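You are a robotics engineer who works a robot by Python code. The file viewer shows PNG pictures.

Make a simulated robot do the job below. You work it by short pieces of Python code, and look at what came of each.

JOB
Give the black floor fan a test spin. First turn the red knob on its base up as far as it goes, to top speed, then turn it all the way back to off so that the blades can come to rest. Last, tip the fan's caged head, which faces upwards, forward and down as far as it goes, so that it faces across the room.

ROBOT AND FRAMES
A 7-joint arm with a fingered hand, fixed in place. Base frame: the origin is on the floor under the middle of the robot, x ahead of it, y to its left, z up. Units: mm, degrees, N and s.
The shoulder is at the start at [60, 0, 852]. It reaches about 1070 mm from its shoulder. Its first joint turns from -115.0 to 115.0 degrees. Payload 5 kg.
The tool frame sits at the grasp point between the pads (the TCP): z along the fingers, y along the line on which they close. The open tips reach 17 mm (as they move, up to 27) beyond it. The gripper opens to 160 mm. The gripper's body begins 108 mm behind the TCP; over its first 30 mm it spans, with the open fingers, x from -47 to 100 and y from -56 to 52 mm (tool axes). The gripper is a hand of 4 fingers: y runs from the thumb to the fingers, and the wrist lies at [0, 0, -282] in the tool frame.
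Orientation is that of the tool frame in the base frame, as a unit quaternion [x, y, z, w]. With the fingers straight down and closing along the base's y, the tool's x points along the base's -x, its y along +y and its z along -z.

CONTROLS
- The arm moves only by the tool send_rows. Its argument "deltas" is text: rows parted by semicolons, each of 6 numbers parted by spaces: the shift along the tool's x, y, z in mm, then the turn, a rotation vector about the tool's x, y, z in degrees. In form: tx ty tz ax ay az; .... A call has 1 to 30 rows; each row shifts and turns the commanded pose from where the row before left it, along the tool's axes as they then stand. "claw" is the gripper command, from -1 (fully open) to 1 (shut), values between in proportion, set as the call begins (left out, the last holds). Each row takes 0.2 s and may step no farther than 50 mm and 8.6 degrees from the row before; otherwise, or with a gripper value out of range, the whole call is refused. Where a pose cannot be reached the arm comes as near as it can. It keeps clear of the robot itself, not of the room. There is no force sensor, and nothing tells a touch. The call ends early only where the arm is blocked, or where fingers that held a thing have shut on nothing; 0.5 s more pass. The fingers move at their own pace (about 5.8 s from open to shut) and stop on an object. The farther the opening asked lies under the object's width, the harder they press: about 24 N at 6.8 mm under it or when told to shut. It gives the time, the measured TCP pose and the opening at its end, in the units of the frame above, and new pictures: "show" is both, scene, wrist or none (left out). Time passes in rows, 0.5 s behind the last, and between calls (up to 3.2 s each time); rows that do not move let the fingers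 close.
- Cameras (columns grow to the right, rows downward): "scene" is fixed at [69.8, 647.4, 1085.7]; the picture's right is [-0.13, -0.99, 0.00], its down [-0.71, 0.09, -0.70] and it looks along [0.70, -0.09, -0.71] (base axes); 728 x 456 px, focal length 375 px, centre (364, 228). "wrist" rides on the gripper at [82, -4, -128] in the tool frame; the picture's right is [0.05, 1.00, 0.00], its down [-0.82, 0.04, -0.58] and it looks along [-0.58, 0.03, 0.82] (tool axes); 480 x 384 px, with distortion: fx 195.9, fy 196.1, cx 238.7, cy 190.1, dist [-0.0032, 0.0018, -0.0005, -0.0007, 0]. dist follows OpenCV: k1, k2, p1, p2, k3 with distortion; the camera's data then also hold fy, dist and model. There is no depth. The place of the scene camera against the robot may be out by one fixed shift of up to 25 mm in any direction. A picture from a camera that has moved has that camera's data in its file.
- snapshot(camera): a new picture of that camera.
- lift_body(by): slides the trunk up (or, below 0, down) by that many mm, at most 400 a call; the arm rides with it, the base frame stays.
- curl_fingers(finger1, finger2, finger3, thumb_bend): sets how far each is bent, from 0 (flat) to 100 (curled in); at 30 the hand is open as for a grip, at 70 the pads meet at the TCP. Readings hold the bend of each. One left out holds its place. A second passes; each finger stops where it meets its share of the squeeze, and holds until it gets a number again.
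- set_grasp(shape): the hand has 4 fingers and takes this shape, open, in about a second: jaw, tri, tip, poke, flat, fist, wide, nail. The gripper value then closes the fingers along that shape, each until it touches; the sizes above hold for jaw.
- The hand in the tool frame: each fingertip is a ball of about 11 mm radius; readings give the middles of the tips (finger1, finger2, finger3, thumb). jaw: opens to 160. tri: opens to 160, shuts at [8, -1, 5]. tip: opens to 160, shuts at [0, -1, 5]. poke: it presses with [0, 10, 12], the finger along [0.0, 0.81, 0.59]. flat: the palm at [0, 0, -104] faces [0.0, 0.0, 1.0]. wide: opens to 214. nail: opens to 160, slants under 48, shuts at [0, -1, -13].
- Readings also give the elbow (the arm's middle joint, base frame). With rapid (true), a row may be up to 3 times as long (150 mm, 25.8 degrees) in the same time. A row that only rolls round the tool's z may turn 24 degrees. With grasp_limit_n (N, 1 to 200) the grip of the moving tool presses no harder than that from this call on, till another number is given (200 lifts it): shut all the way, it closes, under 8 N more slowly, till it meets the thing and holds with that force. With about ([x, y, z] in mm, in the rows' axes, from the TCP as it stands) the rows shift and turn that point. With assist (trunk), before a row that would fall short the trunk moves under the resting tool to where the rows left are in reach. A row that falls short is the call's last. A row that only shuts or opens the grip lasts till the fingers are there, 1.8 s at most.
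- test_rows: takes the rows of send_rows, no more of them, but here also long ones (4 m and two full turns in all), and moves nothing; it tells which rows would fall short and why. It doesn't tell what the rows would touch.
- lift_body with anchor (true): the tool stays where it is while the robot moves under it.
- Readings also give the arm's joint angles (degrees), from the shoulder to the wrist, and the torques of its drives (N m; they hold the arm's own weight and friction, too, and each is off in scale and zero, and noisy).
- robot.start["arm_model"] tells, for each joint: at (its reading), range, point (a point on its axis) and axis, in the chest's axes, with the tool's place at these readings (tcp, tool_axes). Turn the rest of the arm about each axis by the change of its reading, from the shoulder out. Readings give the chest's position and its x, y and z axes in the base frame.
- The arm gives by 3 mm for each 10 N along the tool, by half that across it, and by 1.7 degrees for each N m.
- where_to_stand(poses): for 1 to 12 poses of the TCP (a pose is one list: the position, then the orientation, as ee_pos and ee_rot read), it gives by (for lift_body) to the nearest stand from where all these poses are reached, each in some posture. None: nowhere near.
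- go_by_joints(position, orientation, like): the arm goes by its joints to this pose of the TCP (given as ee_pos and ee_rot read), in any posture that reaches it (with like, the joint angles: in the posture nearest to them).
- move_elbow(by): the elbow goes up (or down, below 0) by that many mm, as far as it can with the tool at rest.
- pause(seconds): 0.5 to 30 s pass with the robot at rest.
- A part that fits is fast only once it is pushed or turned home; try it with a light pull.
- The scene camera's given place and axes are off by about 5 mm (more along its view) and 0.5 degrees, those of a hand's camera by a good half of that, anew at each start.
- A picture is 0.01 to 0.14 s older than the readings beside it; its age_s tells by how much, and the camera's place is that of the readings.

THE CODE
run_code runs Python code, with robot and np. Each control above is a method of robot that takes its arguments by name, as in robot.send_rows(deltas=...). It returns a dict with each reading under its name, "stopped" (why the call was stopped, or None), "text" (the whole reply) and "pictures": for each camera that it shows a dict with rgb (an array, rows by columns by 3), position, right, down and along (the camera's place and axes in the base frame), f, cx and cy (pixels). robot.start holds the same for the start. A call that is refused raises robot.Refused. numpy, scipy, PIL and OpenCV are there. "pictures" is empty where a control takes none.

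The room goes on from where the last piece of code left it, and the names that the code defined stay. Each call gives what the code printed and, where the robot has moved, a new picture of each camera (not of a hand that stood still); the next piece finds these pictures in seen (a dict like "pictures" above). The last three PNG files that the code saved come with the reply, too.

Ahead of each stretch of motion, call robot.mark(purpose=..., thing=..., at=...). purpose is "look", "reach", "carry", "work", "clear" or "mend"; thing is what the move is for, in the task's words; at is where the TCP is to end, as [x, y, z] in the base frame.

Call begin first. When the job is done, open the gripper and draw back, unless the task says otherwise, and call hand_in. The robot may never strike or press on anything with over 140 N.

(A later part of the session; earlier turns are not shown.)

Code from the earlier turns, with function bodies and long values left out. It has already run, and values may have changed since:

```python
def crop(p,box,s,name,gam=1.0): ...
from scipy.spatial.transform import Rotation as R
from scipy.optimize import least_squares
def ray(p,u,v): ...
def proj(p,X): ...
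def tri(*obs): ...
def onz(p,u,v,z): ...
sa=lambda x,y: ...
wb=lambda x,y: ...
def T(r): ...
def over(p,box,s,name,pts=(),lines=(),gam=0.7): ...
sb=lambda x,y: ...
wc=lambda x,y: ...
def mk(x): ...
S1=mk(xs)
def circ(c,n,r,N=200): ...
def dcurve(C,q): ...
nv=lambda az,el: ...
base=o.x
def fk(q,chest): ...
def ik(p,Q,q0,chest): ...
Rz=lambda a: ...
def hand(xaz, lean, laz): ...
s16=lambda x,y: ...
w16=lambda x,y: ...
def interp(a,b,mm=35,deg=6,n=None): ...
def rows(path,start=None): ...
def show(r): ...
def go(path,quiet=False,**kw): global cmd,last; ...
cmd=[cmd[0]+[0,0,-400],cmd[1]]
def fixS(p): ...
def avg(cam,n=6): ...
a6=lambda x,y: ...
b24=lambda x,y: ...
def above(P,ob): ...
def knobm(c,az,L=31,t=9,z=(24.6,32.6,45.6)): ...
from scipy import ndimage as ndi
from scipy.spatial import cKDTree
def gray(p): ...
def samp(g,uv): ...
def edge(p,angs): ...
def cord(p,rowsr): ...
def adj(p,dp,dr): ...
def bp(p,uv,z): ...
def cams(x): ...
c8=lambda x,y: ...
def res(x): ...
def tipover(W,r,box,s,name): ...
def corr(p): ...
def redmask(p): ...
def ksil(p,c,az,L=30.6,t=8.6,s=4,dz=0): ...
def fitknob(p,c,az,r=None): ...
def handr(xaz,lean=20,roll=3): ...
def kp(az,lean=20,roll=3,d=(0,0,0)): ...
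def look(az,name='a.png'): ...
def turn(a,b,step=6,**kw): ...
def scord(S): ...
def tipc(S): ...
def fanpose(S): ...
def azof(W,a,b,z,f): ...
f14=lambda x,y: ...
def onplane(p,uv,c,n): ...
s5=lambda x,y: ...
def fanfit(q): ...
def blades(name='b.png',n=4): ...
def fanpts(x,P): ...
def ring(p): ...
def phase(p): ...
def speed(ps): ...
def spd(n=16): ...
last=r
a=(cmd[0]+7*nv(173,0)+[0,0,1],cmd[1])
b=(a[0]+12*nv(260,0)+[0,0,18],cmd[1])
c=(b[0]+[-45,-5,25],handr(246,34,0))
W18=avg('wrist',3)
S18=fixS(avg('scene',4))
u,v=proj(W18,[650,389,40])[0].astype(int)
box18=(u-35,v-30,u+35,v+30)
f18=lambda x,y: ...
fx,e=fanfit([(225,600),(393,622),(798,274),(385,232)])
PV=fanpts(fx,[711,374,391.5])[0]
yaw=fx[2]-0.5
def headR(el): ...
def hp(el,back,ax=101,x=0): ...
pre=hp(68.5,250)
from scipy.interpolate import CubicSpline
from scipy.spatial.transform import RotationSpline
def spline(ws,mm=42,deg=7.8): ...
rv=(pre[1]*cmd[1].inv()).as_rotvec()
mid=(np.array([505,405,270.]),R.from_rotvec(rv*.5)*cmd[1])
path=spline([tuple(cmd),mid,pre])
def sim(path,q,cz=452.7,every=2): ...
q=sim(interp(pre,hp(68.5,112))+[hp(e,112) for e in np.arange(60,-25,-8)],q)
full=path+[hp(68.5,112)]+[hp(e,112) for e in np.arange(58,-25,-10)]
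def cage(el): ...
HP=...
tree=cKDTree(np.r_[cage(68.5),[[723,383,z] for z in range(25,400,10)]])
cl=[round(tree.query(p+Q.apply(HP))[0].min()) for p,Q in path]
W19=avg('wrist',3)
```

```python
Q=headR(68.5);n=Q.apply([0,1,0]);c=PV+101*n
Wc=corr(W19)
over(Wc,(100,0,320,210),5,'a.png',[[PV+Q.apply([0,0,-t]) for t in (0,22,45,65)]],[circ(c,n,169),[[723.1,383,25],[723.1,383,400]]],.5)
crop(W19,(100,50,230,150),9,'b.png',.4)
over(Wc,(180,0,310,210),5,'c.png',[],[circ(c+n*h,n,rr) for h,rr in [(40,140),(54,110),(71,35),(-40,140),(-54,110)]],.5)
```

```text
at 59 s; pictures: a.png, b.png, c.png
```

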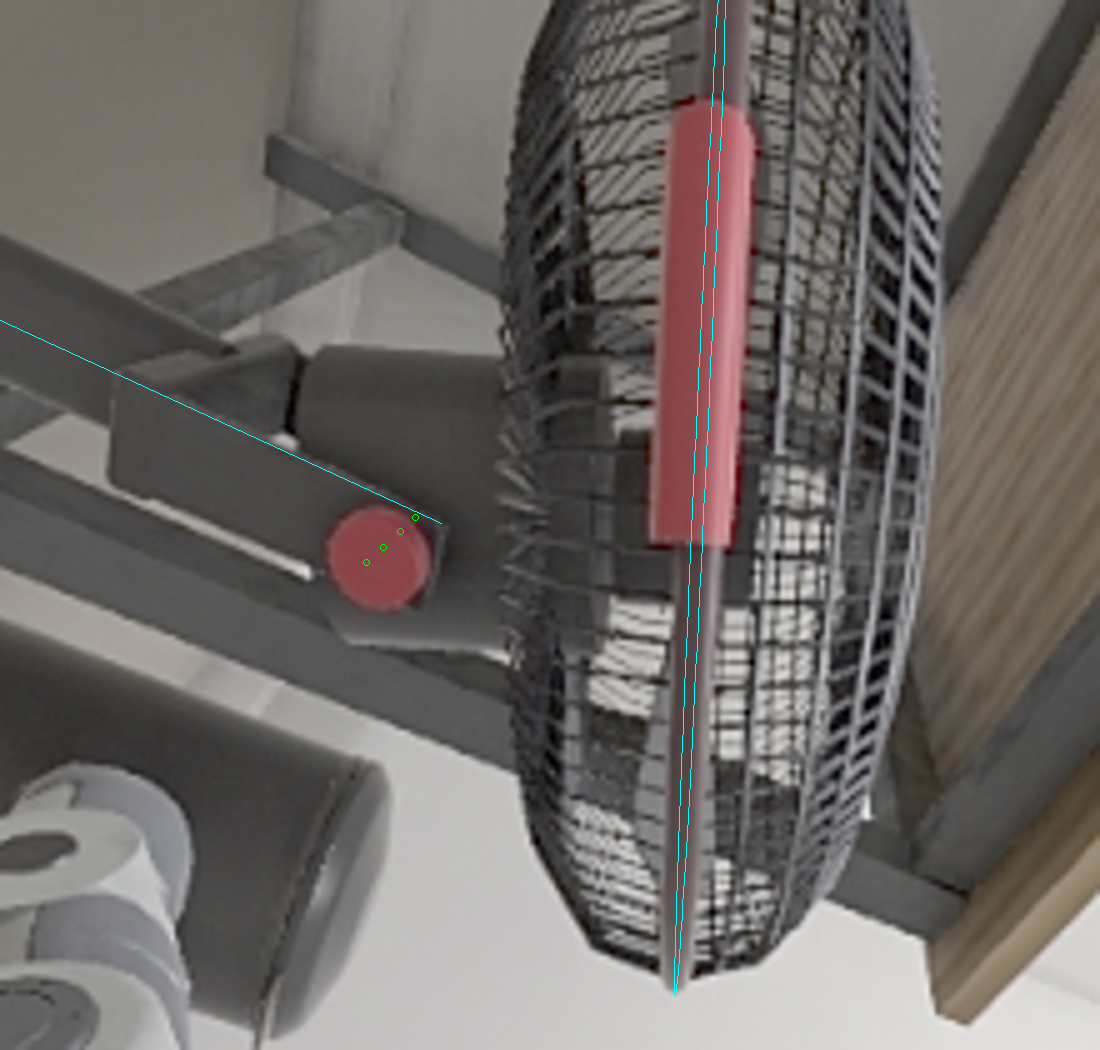

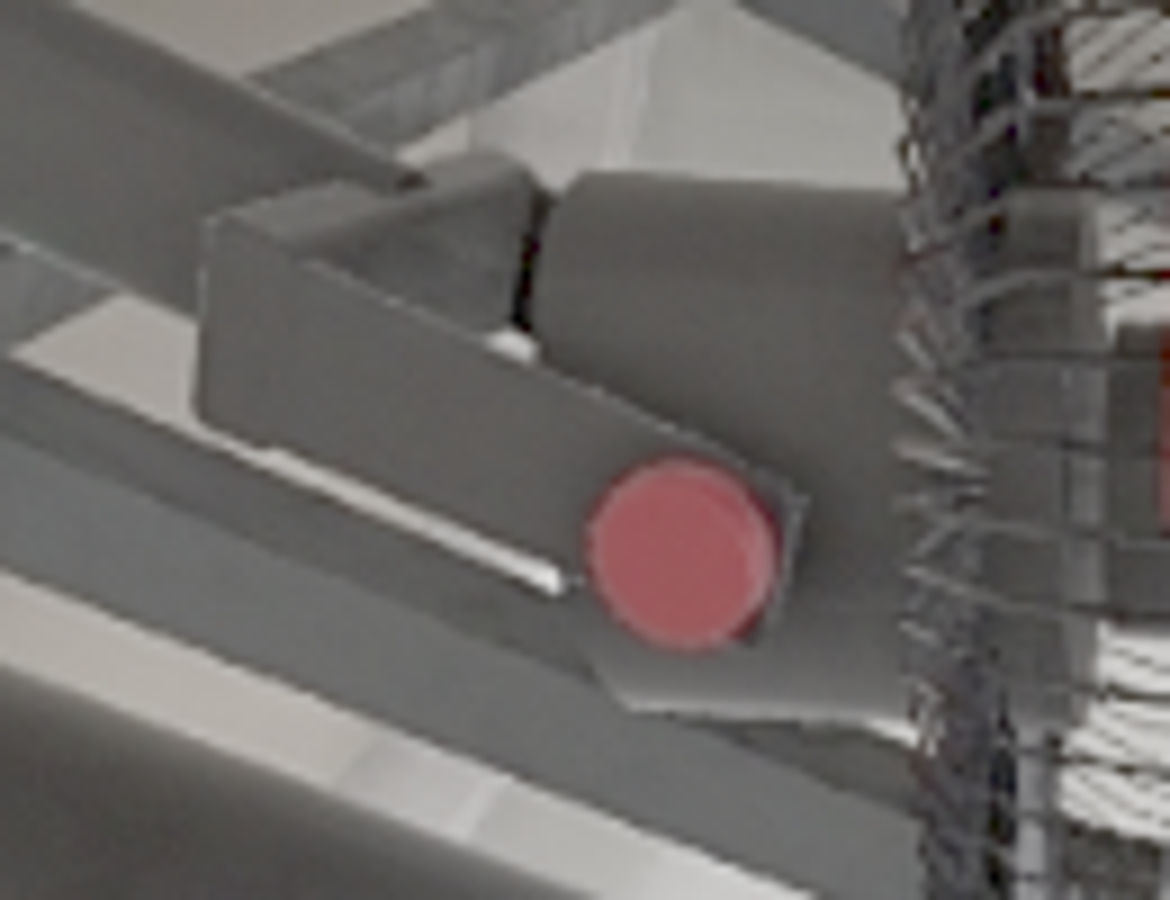

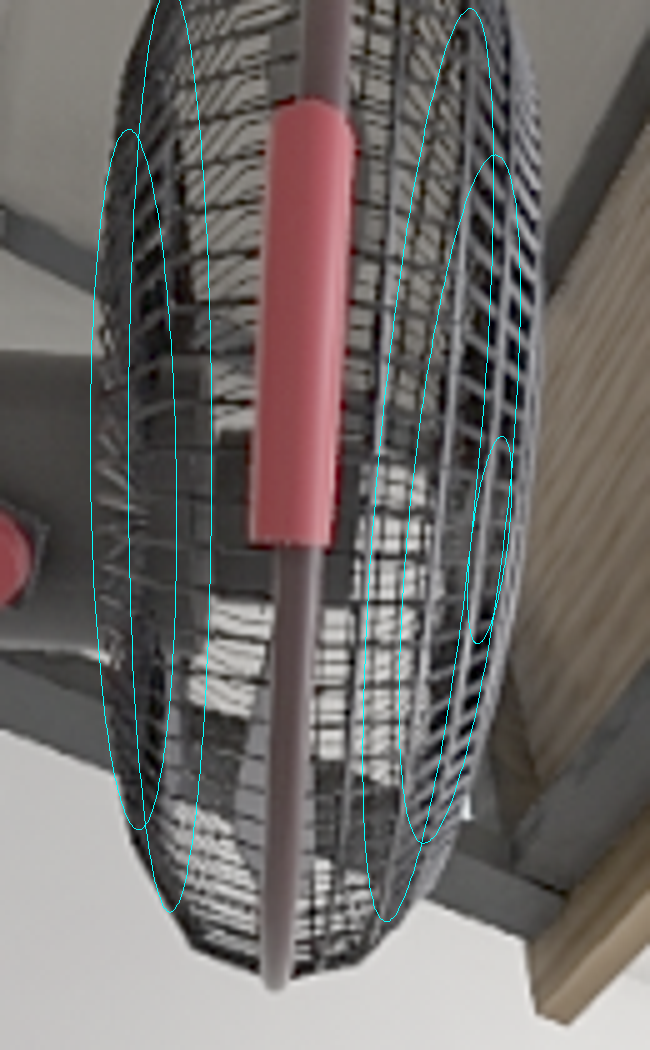

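```python
PV=PV+Q.apply([1,3.2,0]);print(PV)
OFF=np.array([-1,0.8,1.8])
def hc(el,back=118,ax=101.5,x=0):
    p,Q=hp(el,back,ax,x);return (p-OFF,Q)
a=hc(68.5,150);b=hc(68.5)
r=go(interp(cmd,a,mm=25)+interp(a,b,mm=11))
W20=avg('wrist',2);S20=fixS(avg('scene',2))
crop(W20,(60,40,420,340),3,'a.png',.5);crop(S20,(340,125,540,355),5,'b.png',.6)
```

```text
[720.3  384.47 394.11]
t 60.6 stop None pos [610.  437.5 488. ] err [0.49 0.82 1.25] roterr [-0.11 -0.07  0.07] w 159.7
  q [-27.9, 42.3, 42.8, 102.9, 95.6, -116.3, -32.4] tau [0.78, -25.61, 6.01, -6.99, -1.71, -1.84, 0.0] chest 450.8
  bend [30.0, 29.0, 30.0, 30.0] tips [[29.8, 90.8, 7.1], [0.2, 90.6, 7.3], [-29.4, 90.4, 5.8], [0.2, -92.8, 3.6]]
at 61 s; pictures: scene, wrist, a.png, b.png
```

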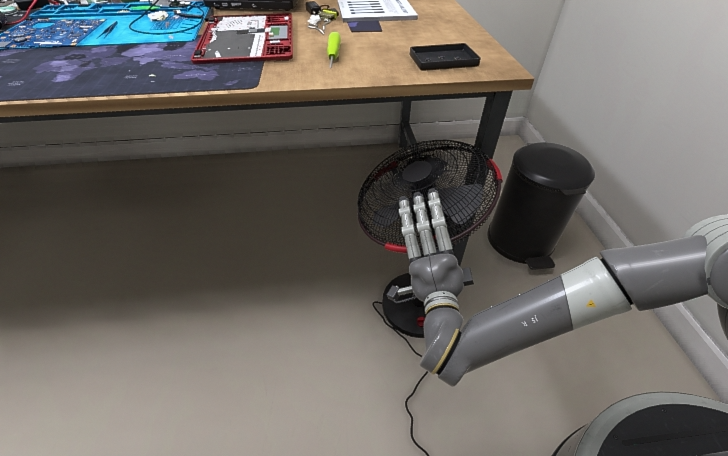

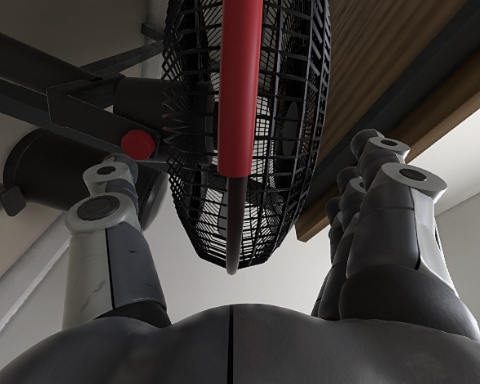

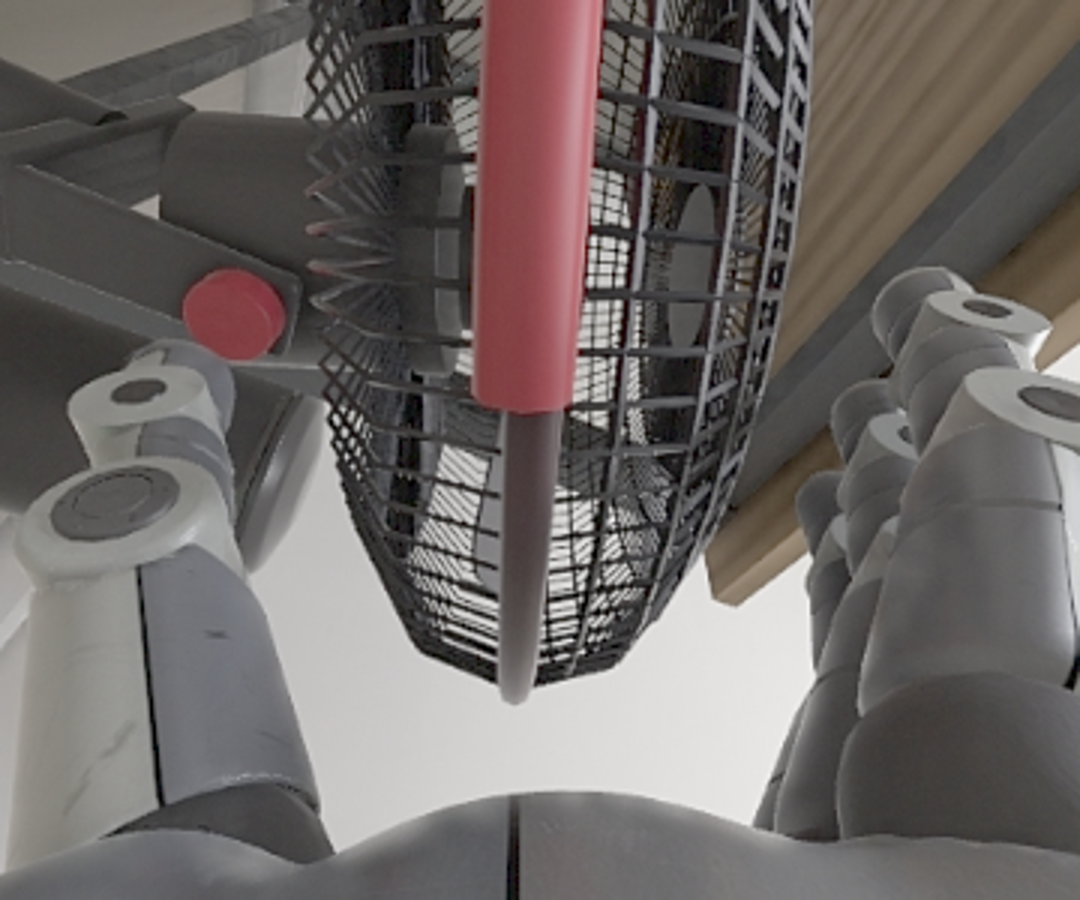

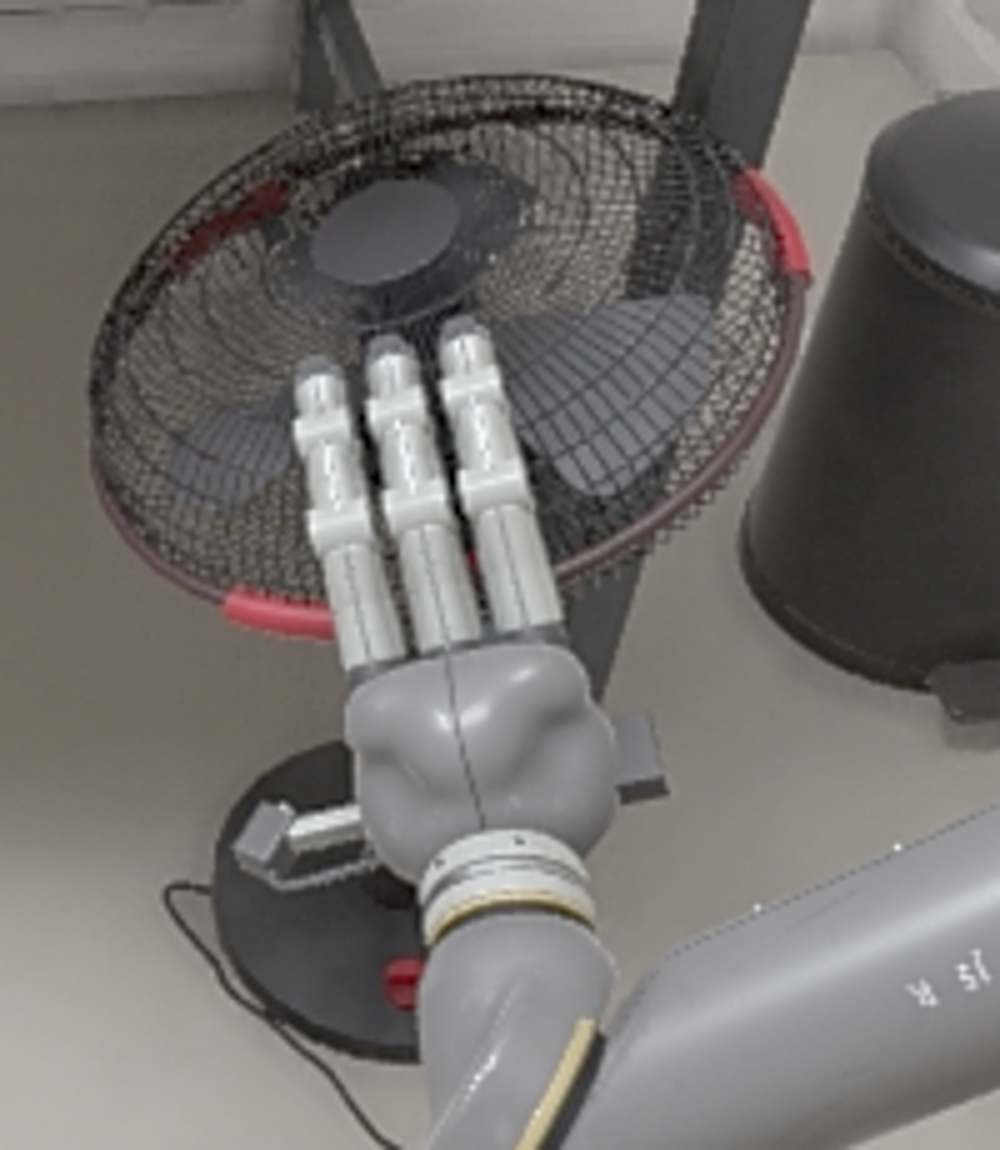

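```python
pk,e=tri((corr(W19),100+680/9-.5,50+553/9-.5),(corr(W20),60+228/3-.5,40+316/3-.5));print(pk,e,Q.inv().apply(pk-PV))
r=go([tuple(cmd)],claw=-0.2,grasp_limit_n=16)
W21=avg('wrist',2);S21=fixS(avg('scene',2))
crop(W21,(60,40,420,340),3,'a.png',.5);crop(S21,(340,125,540,355),5,'b.png',.6)
```

```text
[656.5  393.8  394.56] [0.6, 0.6] [  0.3    0.6  -64.48]
t 62.5 stop None pos [609.4 438.2 490.3] err [-0.11  1.52  3.55] roterr [-0.07 -0.44  0.31] w 103.4
  q [-27.9, 42.3, 42.9, 102.8, 95.5, -116.3, -32.5] tau [1.46, -22.5, 5.35, -5.05, -0.49, -1.01, 0.02] chest 450.8
  bend [45.0, 44.0, 45.0, 44.0] tips [[29.4, 60.8, 6.2], [0.0, 61.7, 6.2], [-29.7, 60.7, 6.4], [-1.0, -65.5, 4.9]]
at 62 s; pictures: scene, wrist, a.png, b.png
```

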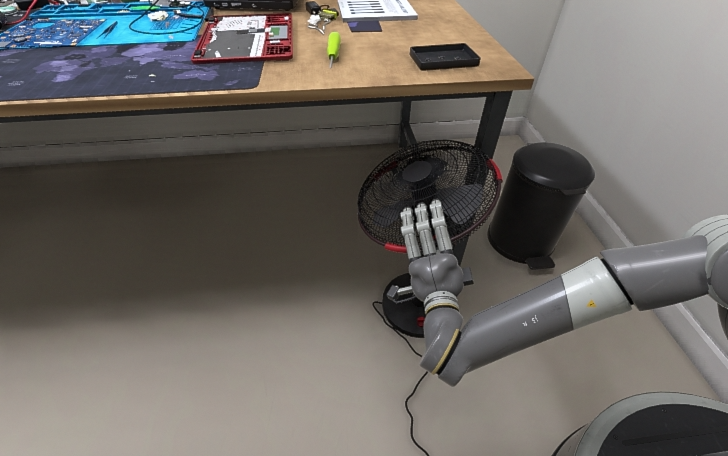

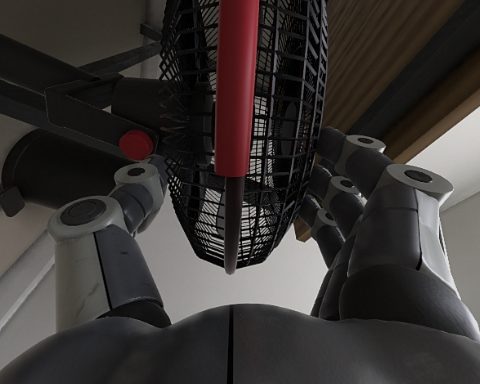

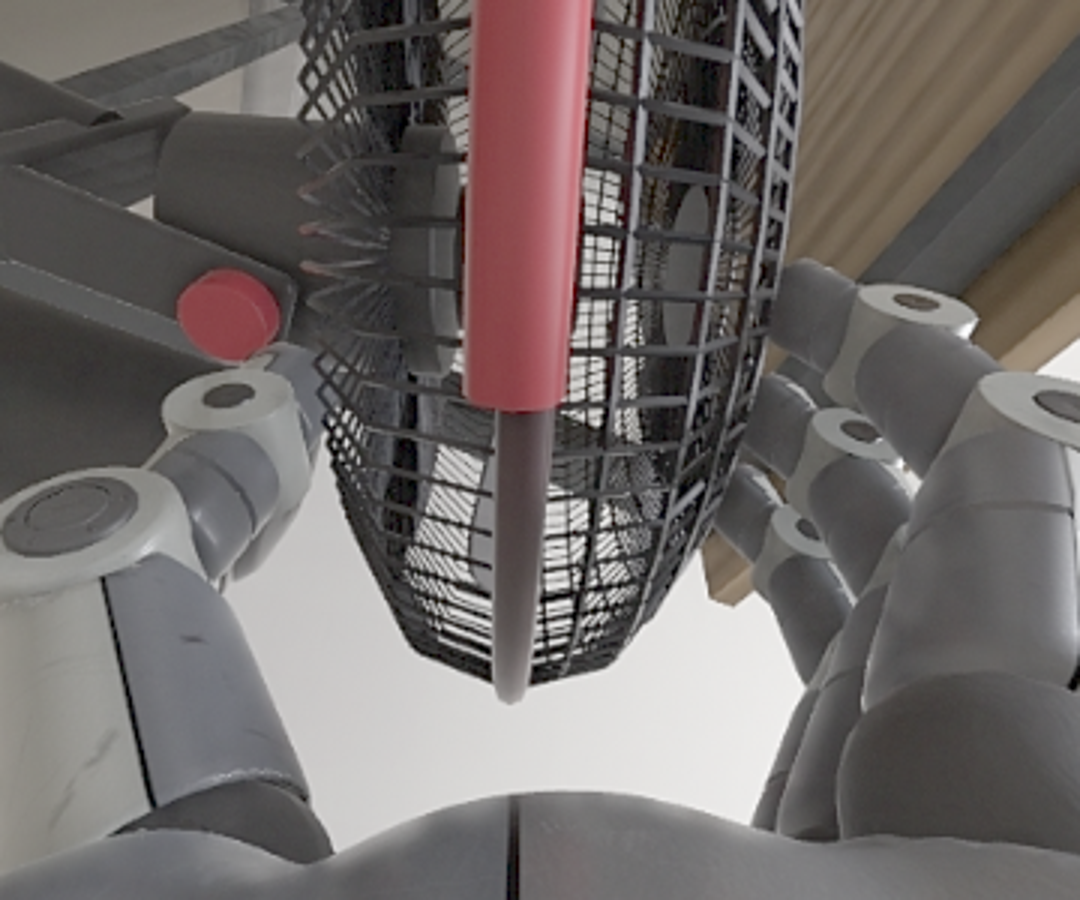

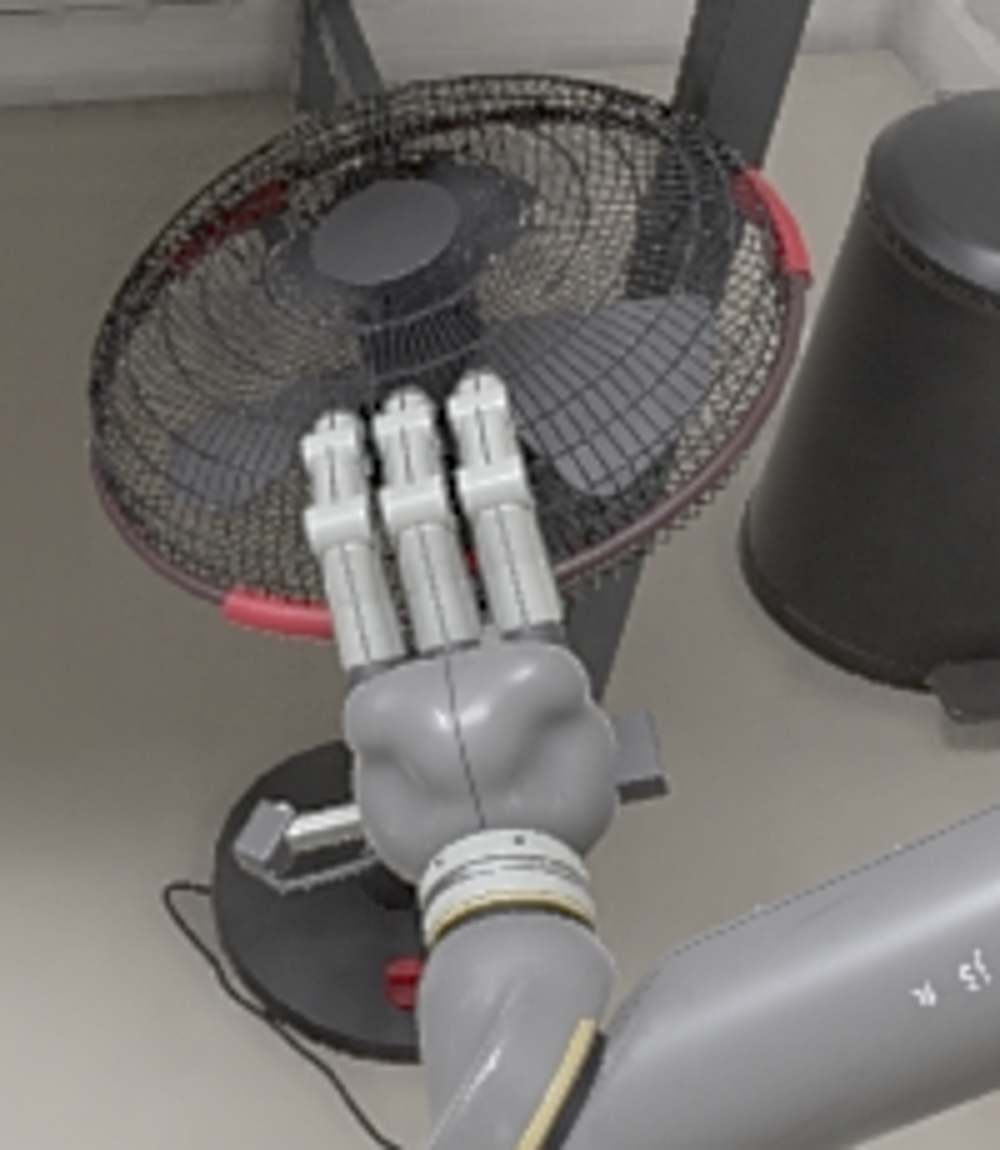

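```python
robot.mark(purpose="work",thing="the fan's caged head: tip it forward and down",at=list(hp(0,118,103)[0]))
def arc(a,b,step=3.5):
    N=int(np.ceil(abs(a-b)/step));return [hc(a+(b-a)*i/N,ax=103.2) for i in range(1,N+1)]
def chk(el):
    W=avg('wrist',1);S=fixS(avg('scene',2));Q=headR(el);n=Q.apply([0,1,0])
    L=[circ(PV+97.5*n,n,169),circ(PV+168.5*n,n,30),circ(fanpts(fx,base[:3])[0],[0,0,1],base[3])]
    over(S,(325,125,525,355),5,'b.png',[],L,.6)
    over(corr(W),(0,0,420,340),2,'a.png',[[pk]],L[:1],.5);return W,S
r=go(arc(68.5,38))
W22,S22=chk(38)
```

```text
t 64.6 stop None pos [613.6 483.  461.3] err [-1.95  2.61  5.45] roterr [ 0.95 -0.68  0.2 ] w 101.1
  q [-32.7, 50.1, 41.8, 94.3, 94.4, -119.2, -62.1] tau [2.01, -22.05, 4.76, -5.18, 0.2, -0.42, -0.49] chest 452.2
  bend [44.0, 45.0, 46.0, 44.0] tips [[29.9, 61.2, 5.9], [-0.5, 60.9, 6.4], [-30.0, 59.2, 7.7], [-0.3, -65.5, 4.1]]
at 65 s; pictures: scene, wrist, b.png, a.png
```

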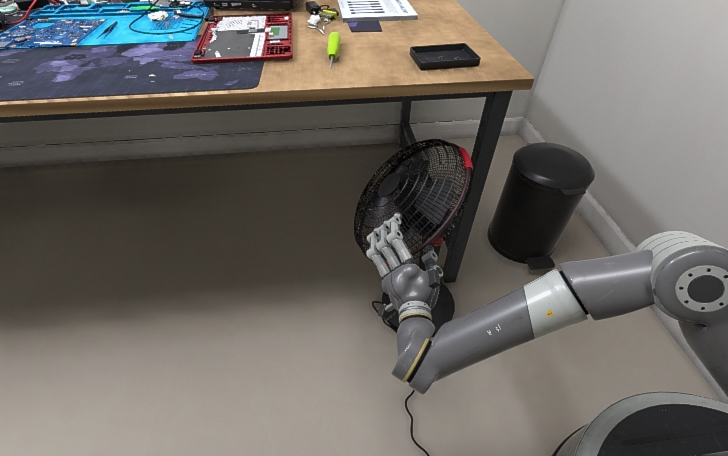

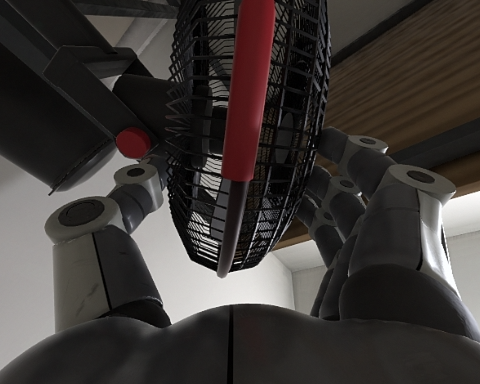

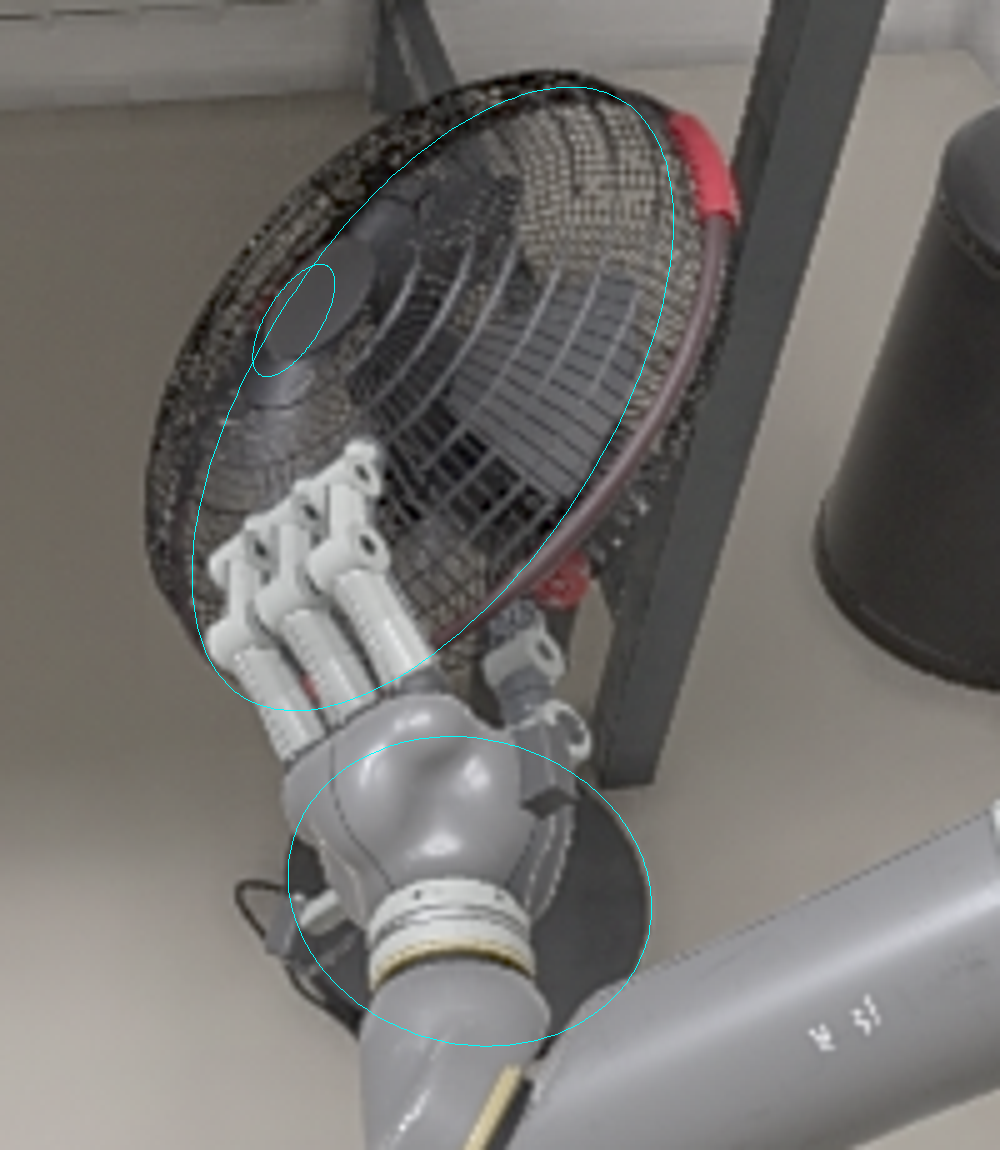

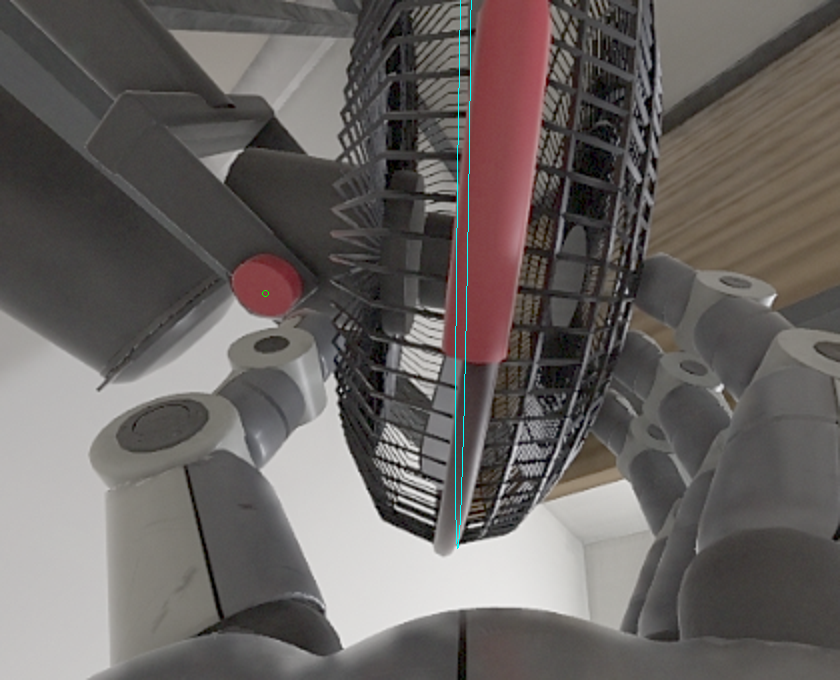

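```python
Q0h=R.from_matrix(np.c_[np.cross(nv(89.5,68.5),nv(-.5,0)),nv(89.5,68.5),nv(-.5,0)])
def redblobs(S,box=(330,120,530,300)):
    a=S['rgb'].astype(float);m=(a[...,0]-a[...,1]>35);m[:box[1]]=0;m[box[3]:]=0;m[:,:box[0]]=0;m[:,box[2]:]=0
    l,k=ndi.label(m);return [(np.array(ndi.center_of_mass(l==i))[::-1],int((l==i).sum())) for i in range(1,k+1) if (l==i).sum()>8]
print(redblobs(S21),redblobs(S22))
def topclip(S): return min([b for b in redblobs(S) if b[1]>30],key=lambda b:b[0][1])[0]
Qs=headR(68.5);ns=Qs.apply([0,1,0]);CL=Qs.inv().apply(onplane(S1,topclip(S21),PV+97.5*ns,ns)-PV);print(CL)
def wknob(W):
    a=W['rgb'].astype(float);m=(a[...,0]-a[...,1]>30);m[:,175:]=0;m[:100]=0;m[200:]=0;l,k=ndi.label(m);i=np.argmax(ndi.sum(m,l,range(1,k+1)))+1
    return onplane(corr(W),np.array(ndi.center_of_mass(l==i))[::-1],pk,nv(yaw,0))
k21=wknob(W21)
def state(W,S):
    d=wknob(W)-k21;uv=topclip(S)
    o=least_squares(lambda x:proj(S1,PV+headR(x[0]).apply(CL)+x[1]*nv(yaw,0))[0]-uv,[30,0]);print('head el, dx',o.x,'pivot knob shift',d);return o.x[0],d
state(W22,S22)
def hl(el,lag): return (hc(el+lag,ax=103.2)[0],headR(el))
N=7;r=go([hl(38-24*i/N,4*min(1,i/4)) for i in range(1,N+1)],claw=-0.1,grasp_limit_n=24)
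W23,S23=chk(21);state(W23,S23)
```

```text
[(array([496.11, 169.68]), 111), (array([395.03, 247.36]), 169)] [(array([465.79, 158.24]), 173), (array([438.95, 242.24]), 21)]
[-170.74   97.5    10.44]
head el, dx [ 42.93 -10.4 ] pivot knob shift [ 0.25  1.79 -2.74]
t 66.4 stop None pos [614.8 500.  424.1] err [-3.05  2.94 -0.1 ] roterr [ 1.44 -0.46  0.81] w 100.2
  q [-34.6, 55.0, 40.9, 91.2, 93.0, -120.2, -84.0] tau [3.56, -29.21, 5.15, -6.53, -0.73, -2.66, -1.08] chest 452.5
  bend [44.0, 45.0, 46.0, 45.0] tips [[29.9, 61.2, 5.9], [-0.5, 60.9, 6.4], [-29.5, 58.3, 7.1], [-0.3, -65.5, 4.1]]
head el, dx [ 20.95 -10.54] pivot knob shift [-0.15 -1.09 -2.6 ]
at 66 s; pictures: scene, wrist, b.png, a.png
```

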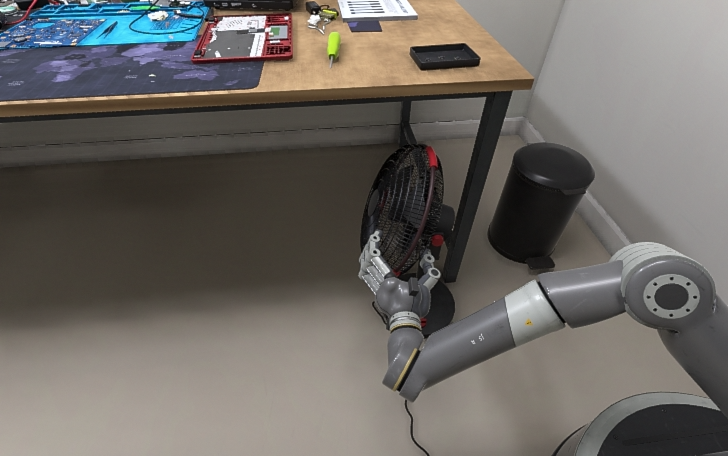

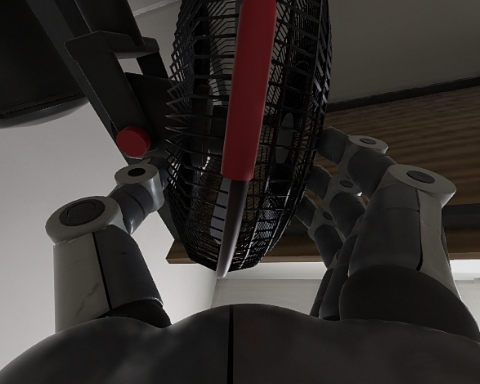

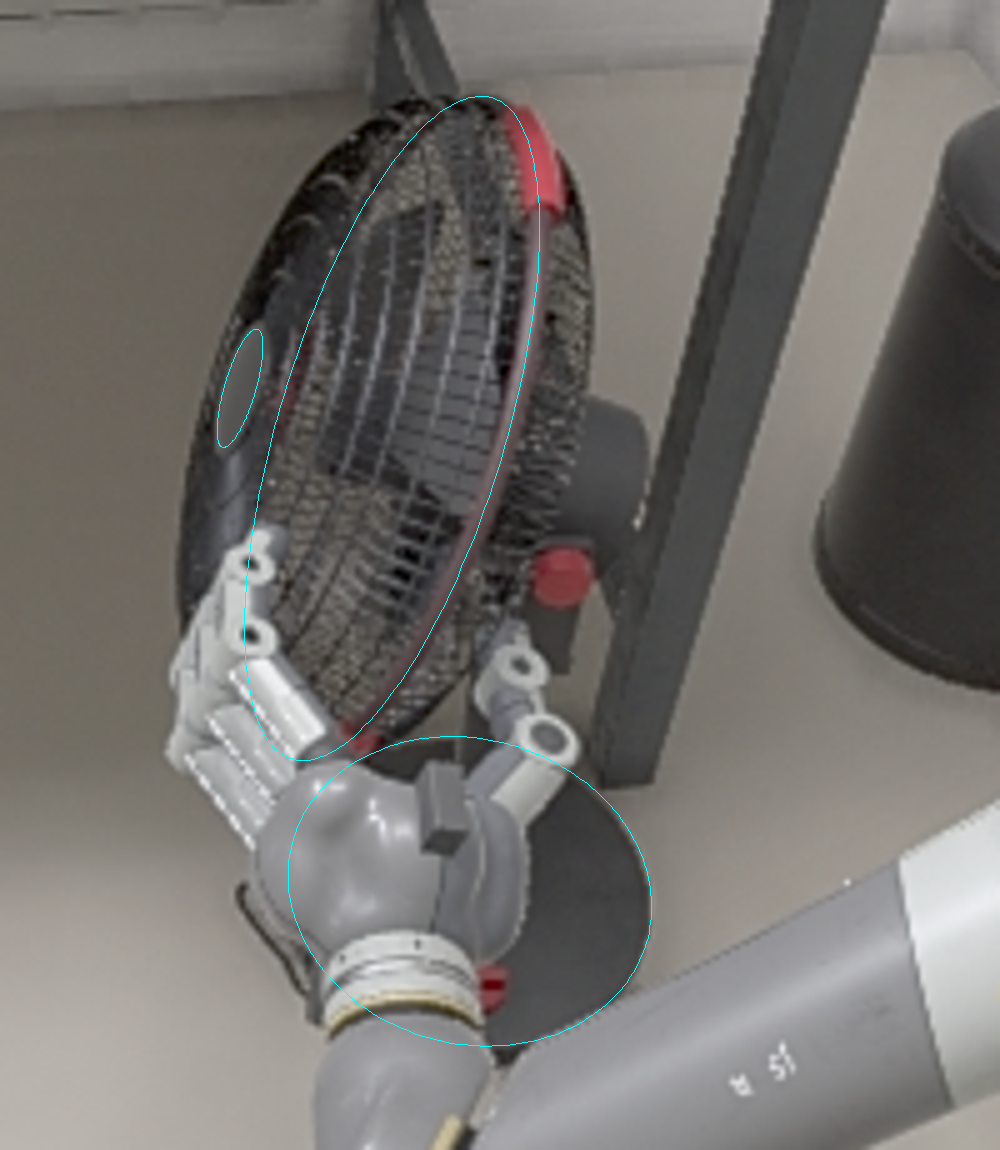

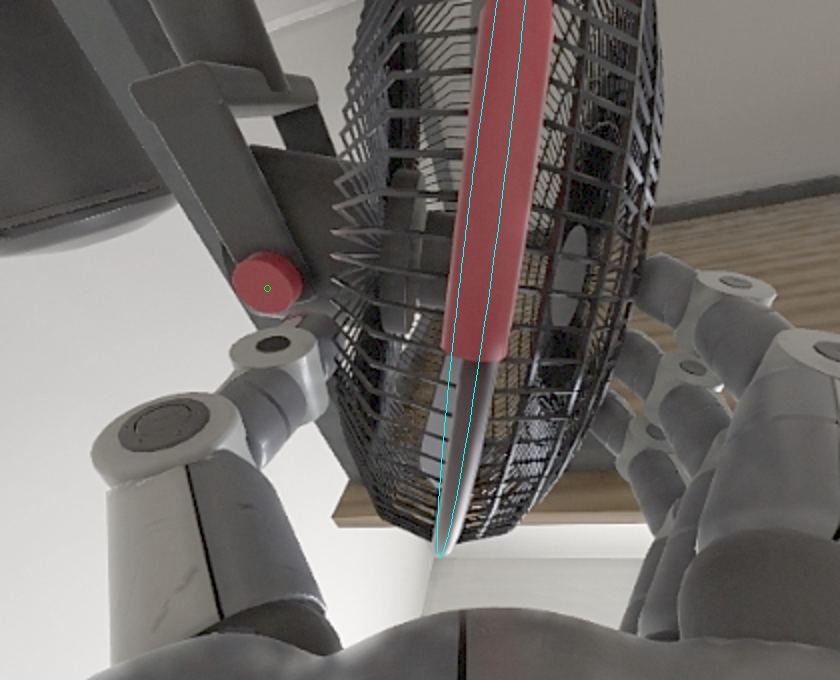

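```python
def hl(el,lag,ax=104.5): return (hc(el+lag,ax=ax)[0],headR(el))
he=14;hel=21
r=go([hl(14-11*i/4,4-2.5*i/4) for i in range(1,5)]);he=3
W24,S24=chk(10);hel,d=state(W24,S24)
```

```text
t 67.5 stop None pos [616.2 505.8 409.1] err [-2.48  2.77  8.59] roterr [ 1.97 -0.92  0.71] w 99.9
  q [-35.2, 57.7, 40.8, 89.5, 92.3, -121.6, -93.3] tau [1.54, -17.84, 3.68, -2.97, 2.1, 1.19, -1.16] chest 452.5
  bend [43.0, 45.0, 47.0, 44.0] tips [[30.2, 63.5, 6.1], [-0.5, 60.9, 6.4], [-30.7, 55.7, 7.0], [-0.2, -67.2, 4.0]]
head el, dx [ 14.89 -10.26] pivot knob shift [-0.45 -3.24 -1.59]
at 68 s; pictures: scene, wrist, b.png, a.png
```

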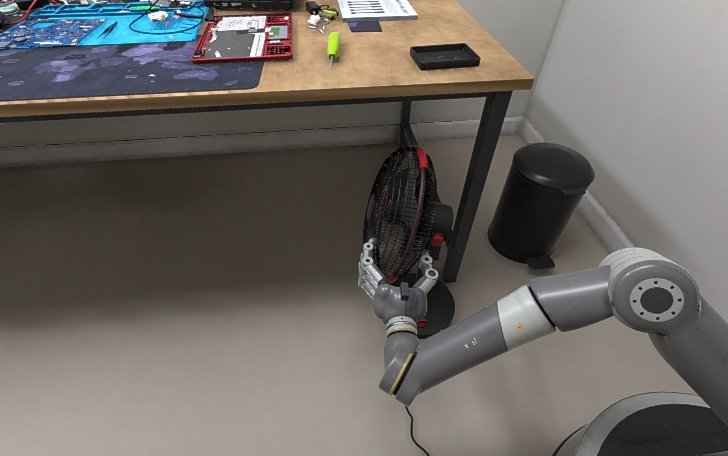

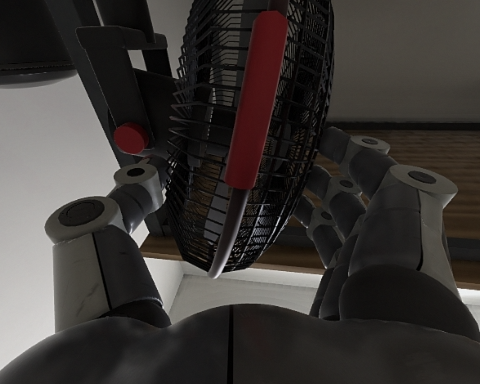

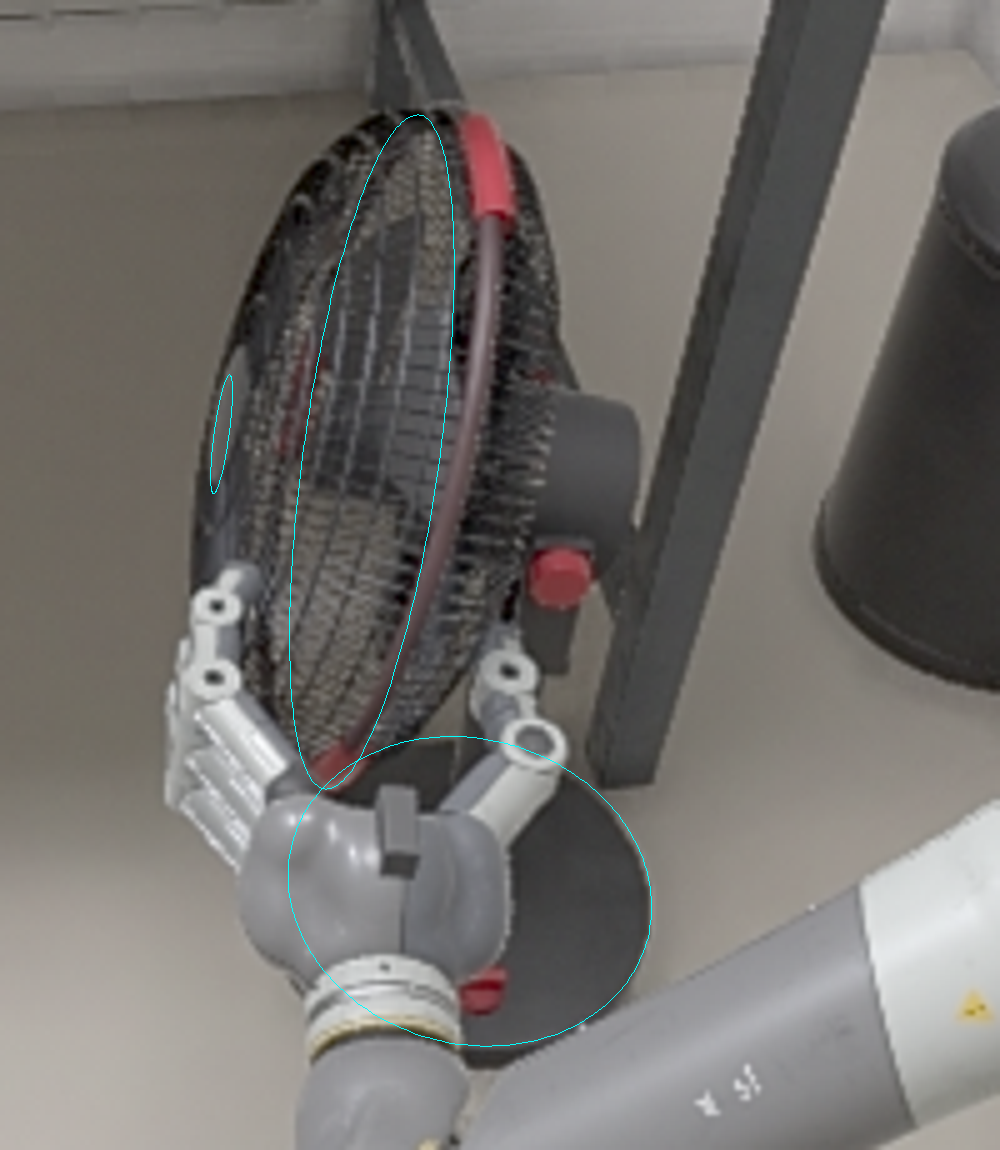

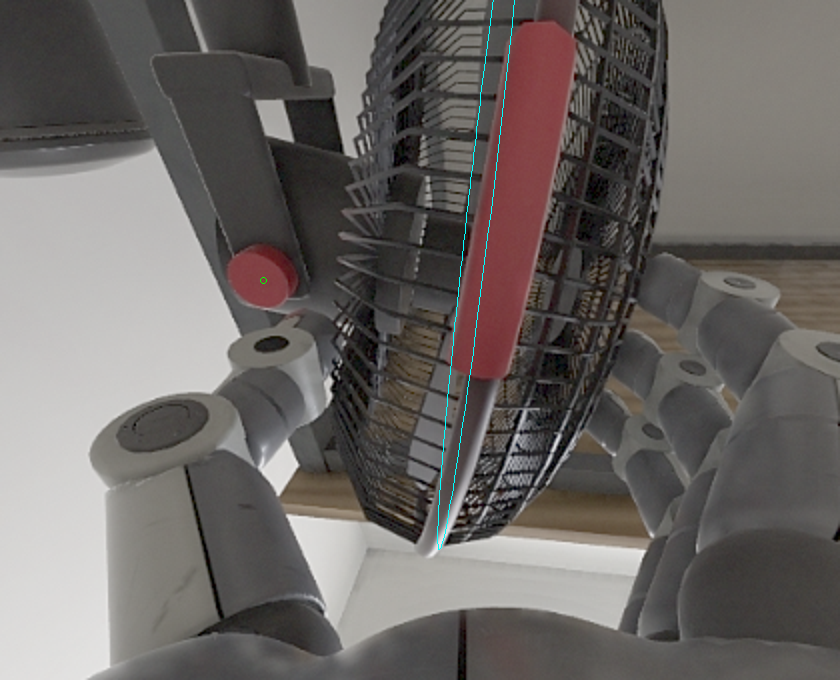

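```python
state(avg('wrist',1),fixS(avg('scene',1)))
a=(cmd[0]+[-1,1.5,4],headR(4.5));b=(a[0]-150*nv(yaw,0)+[0,0,10],headR(10))
robot.mark(purpose="clear",thing="the fan's caged head",at=list(b[0]))
fr=[.04,.11,.22,.38,.56,.74,.9,1];ib=interp(a,b,n=100)
path=interp(cmd,a,n=4)+[ib[int(f*100)-1] for f in fr]
t=robot.test_rows(deltas=rows(path))['text'];print(t);assert 'every row' in t
r=go(path,claw=-1)
W25,S25=chk(15)
crop(S25,(325,125,525,355),5,'c.png',.6)
```

```text
head el, dx [ 14.88 -10.04] pivot knob shift [-0.43 -3.12 -1.71]
every row is in reach
fingertips at the last pose, as now bent (base frame): [[483.0, 593.0, 397.0], [482.0, 585.0, 426.0], [482.0, 575.0, 454.0], [463.0, 460.0, 404.0]]
t 70.4 stop None pos [467.2 526.8 415.6] err [-1.89  1.72  1.09] roterr [-0.5  -0.26  0.11] w 159.8
  q [-50.7, 52.0, 36.6, 96.0, 117.6, -136.6, -72.5] tau [-0.36, -27.46, 5.98, -6.65, -1.18, -1.91, 0.02] chest 452.0
  bend [30.0, 30.0, 30.0, 30.0] tips [[29.8, 91.3, 5.7], [0.0, 89.9, 6.7], [-30.8, 90.2, 5.6], [0.0, -92.8, 3.9]]
at 70 s; pictures: scene, wrist, b.png, a.png, c.png
```

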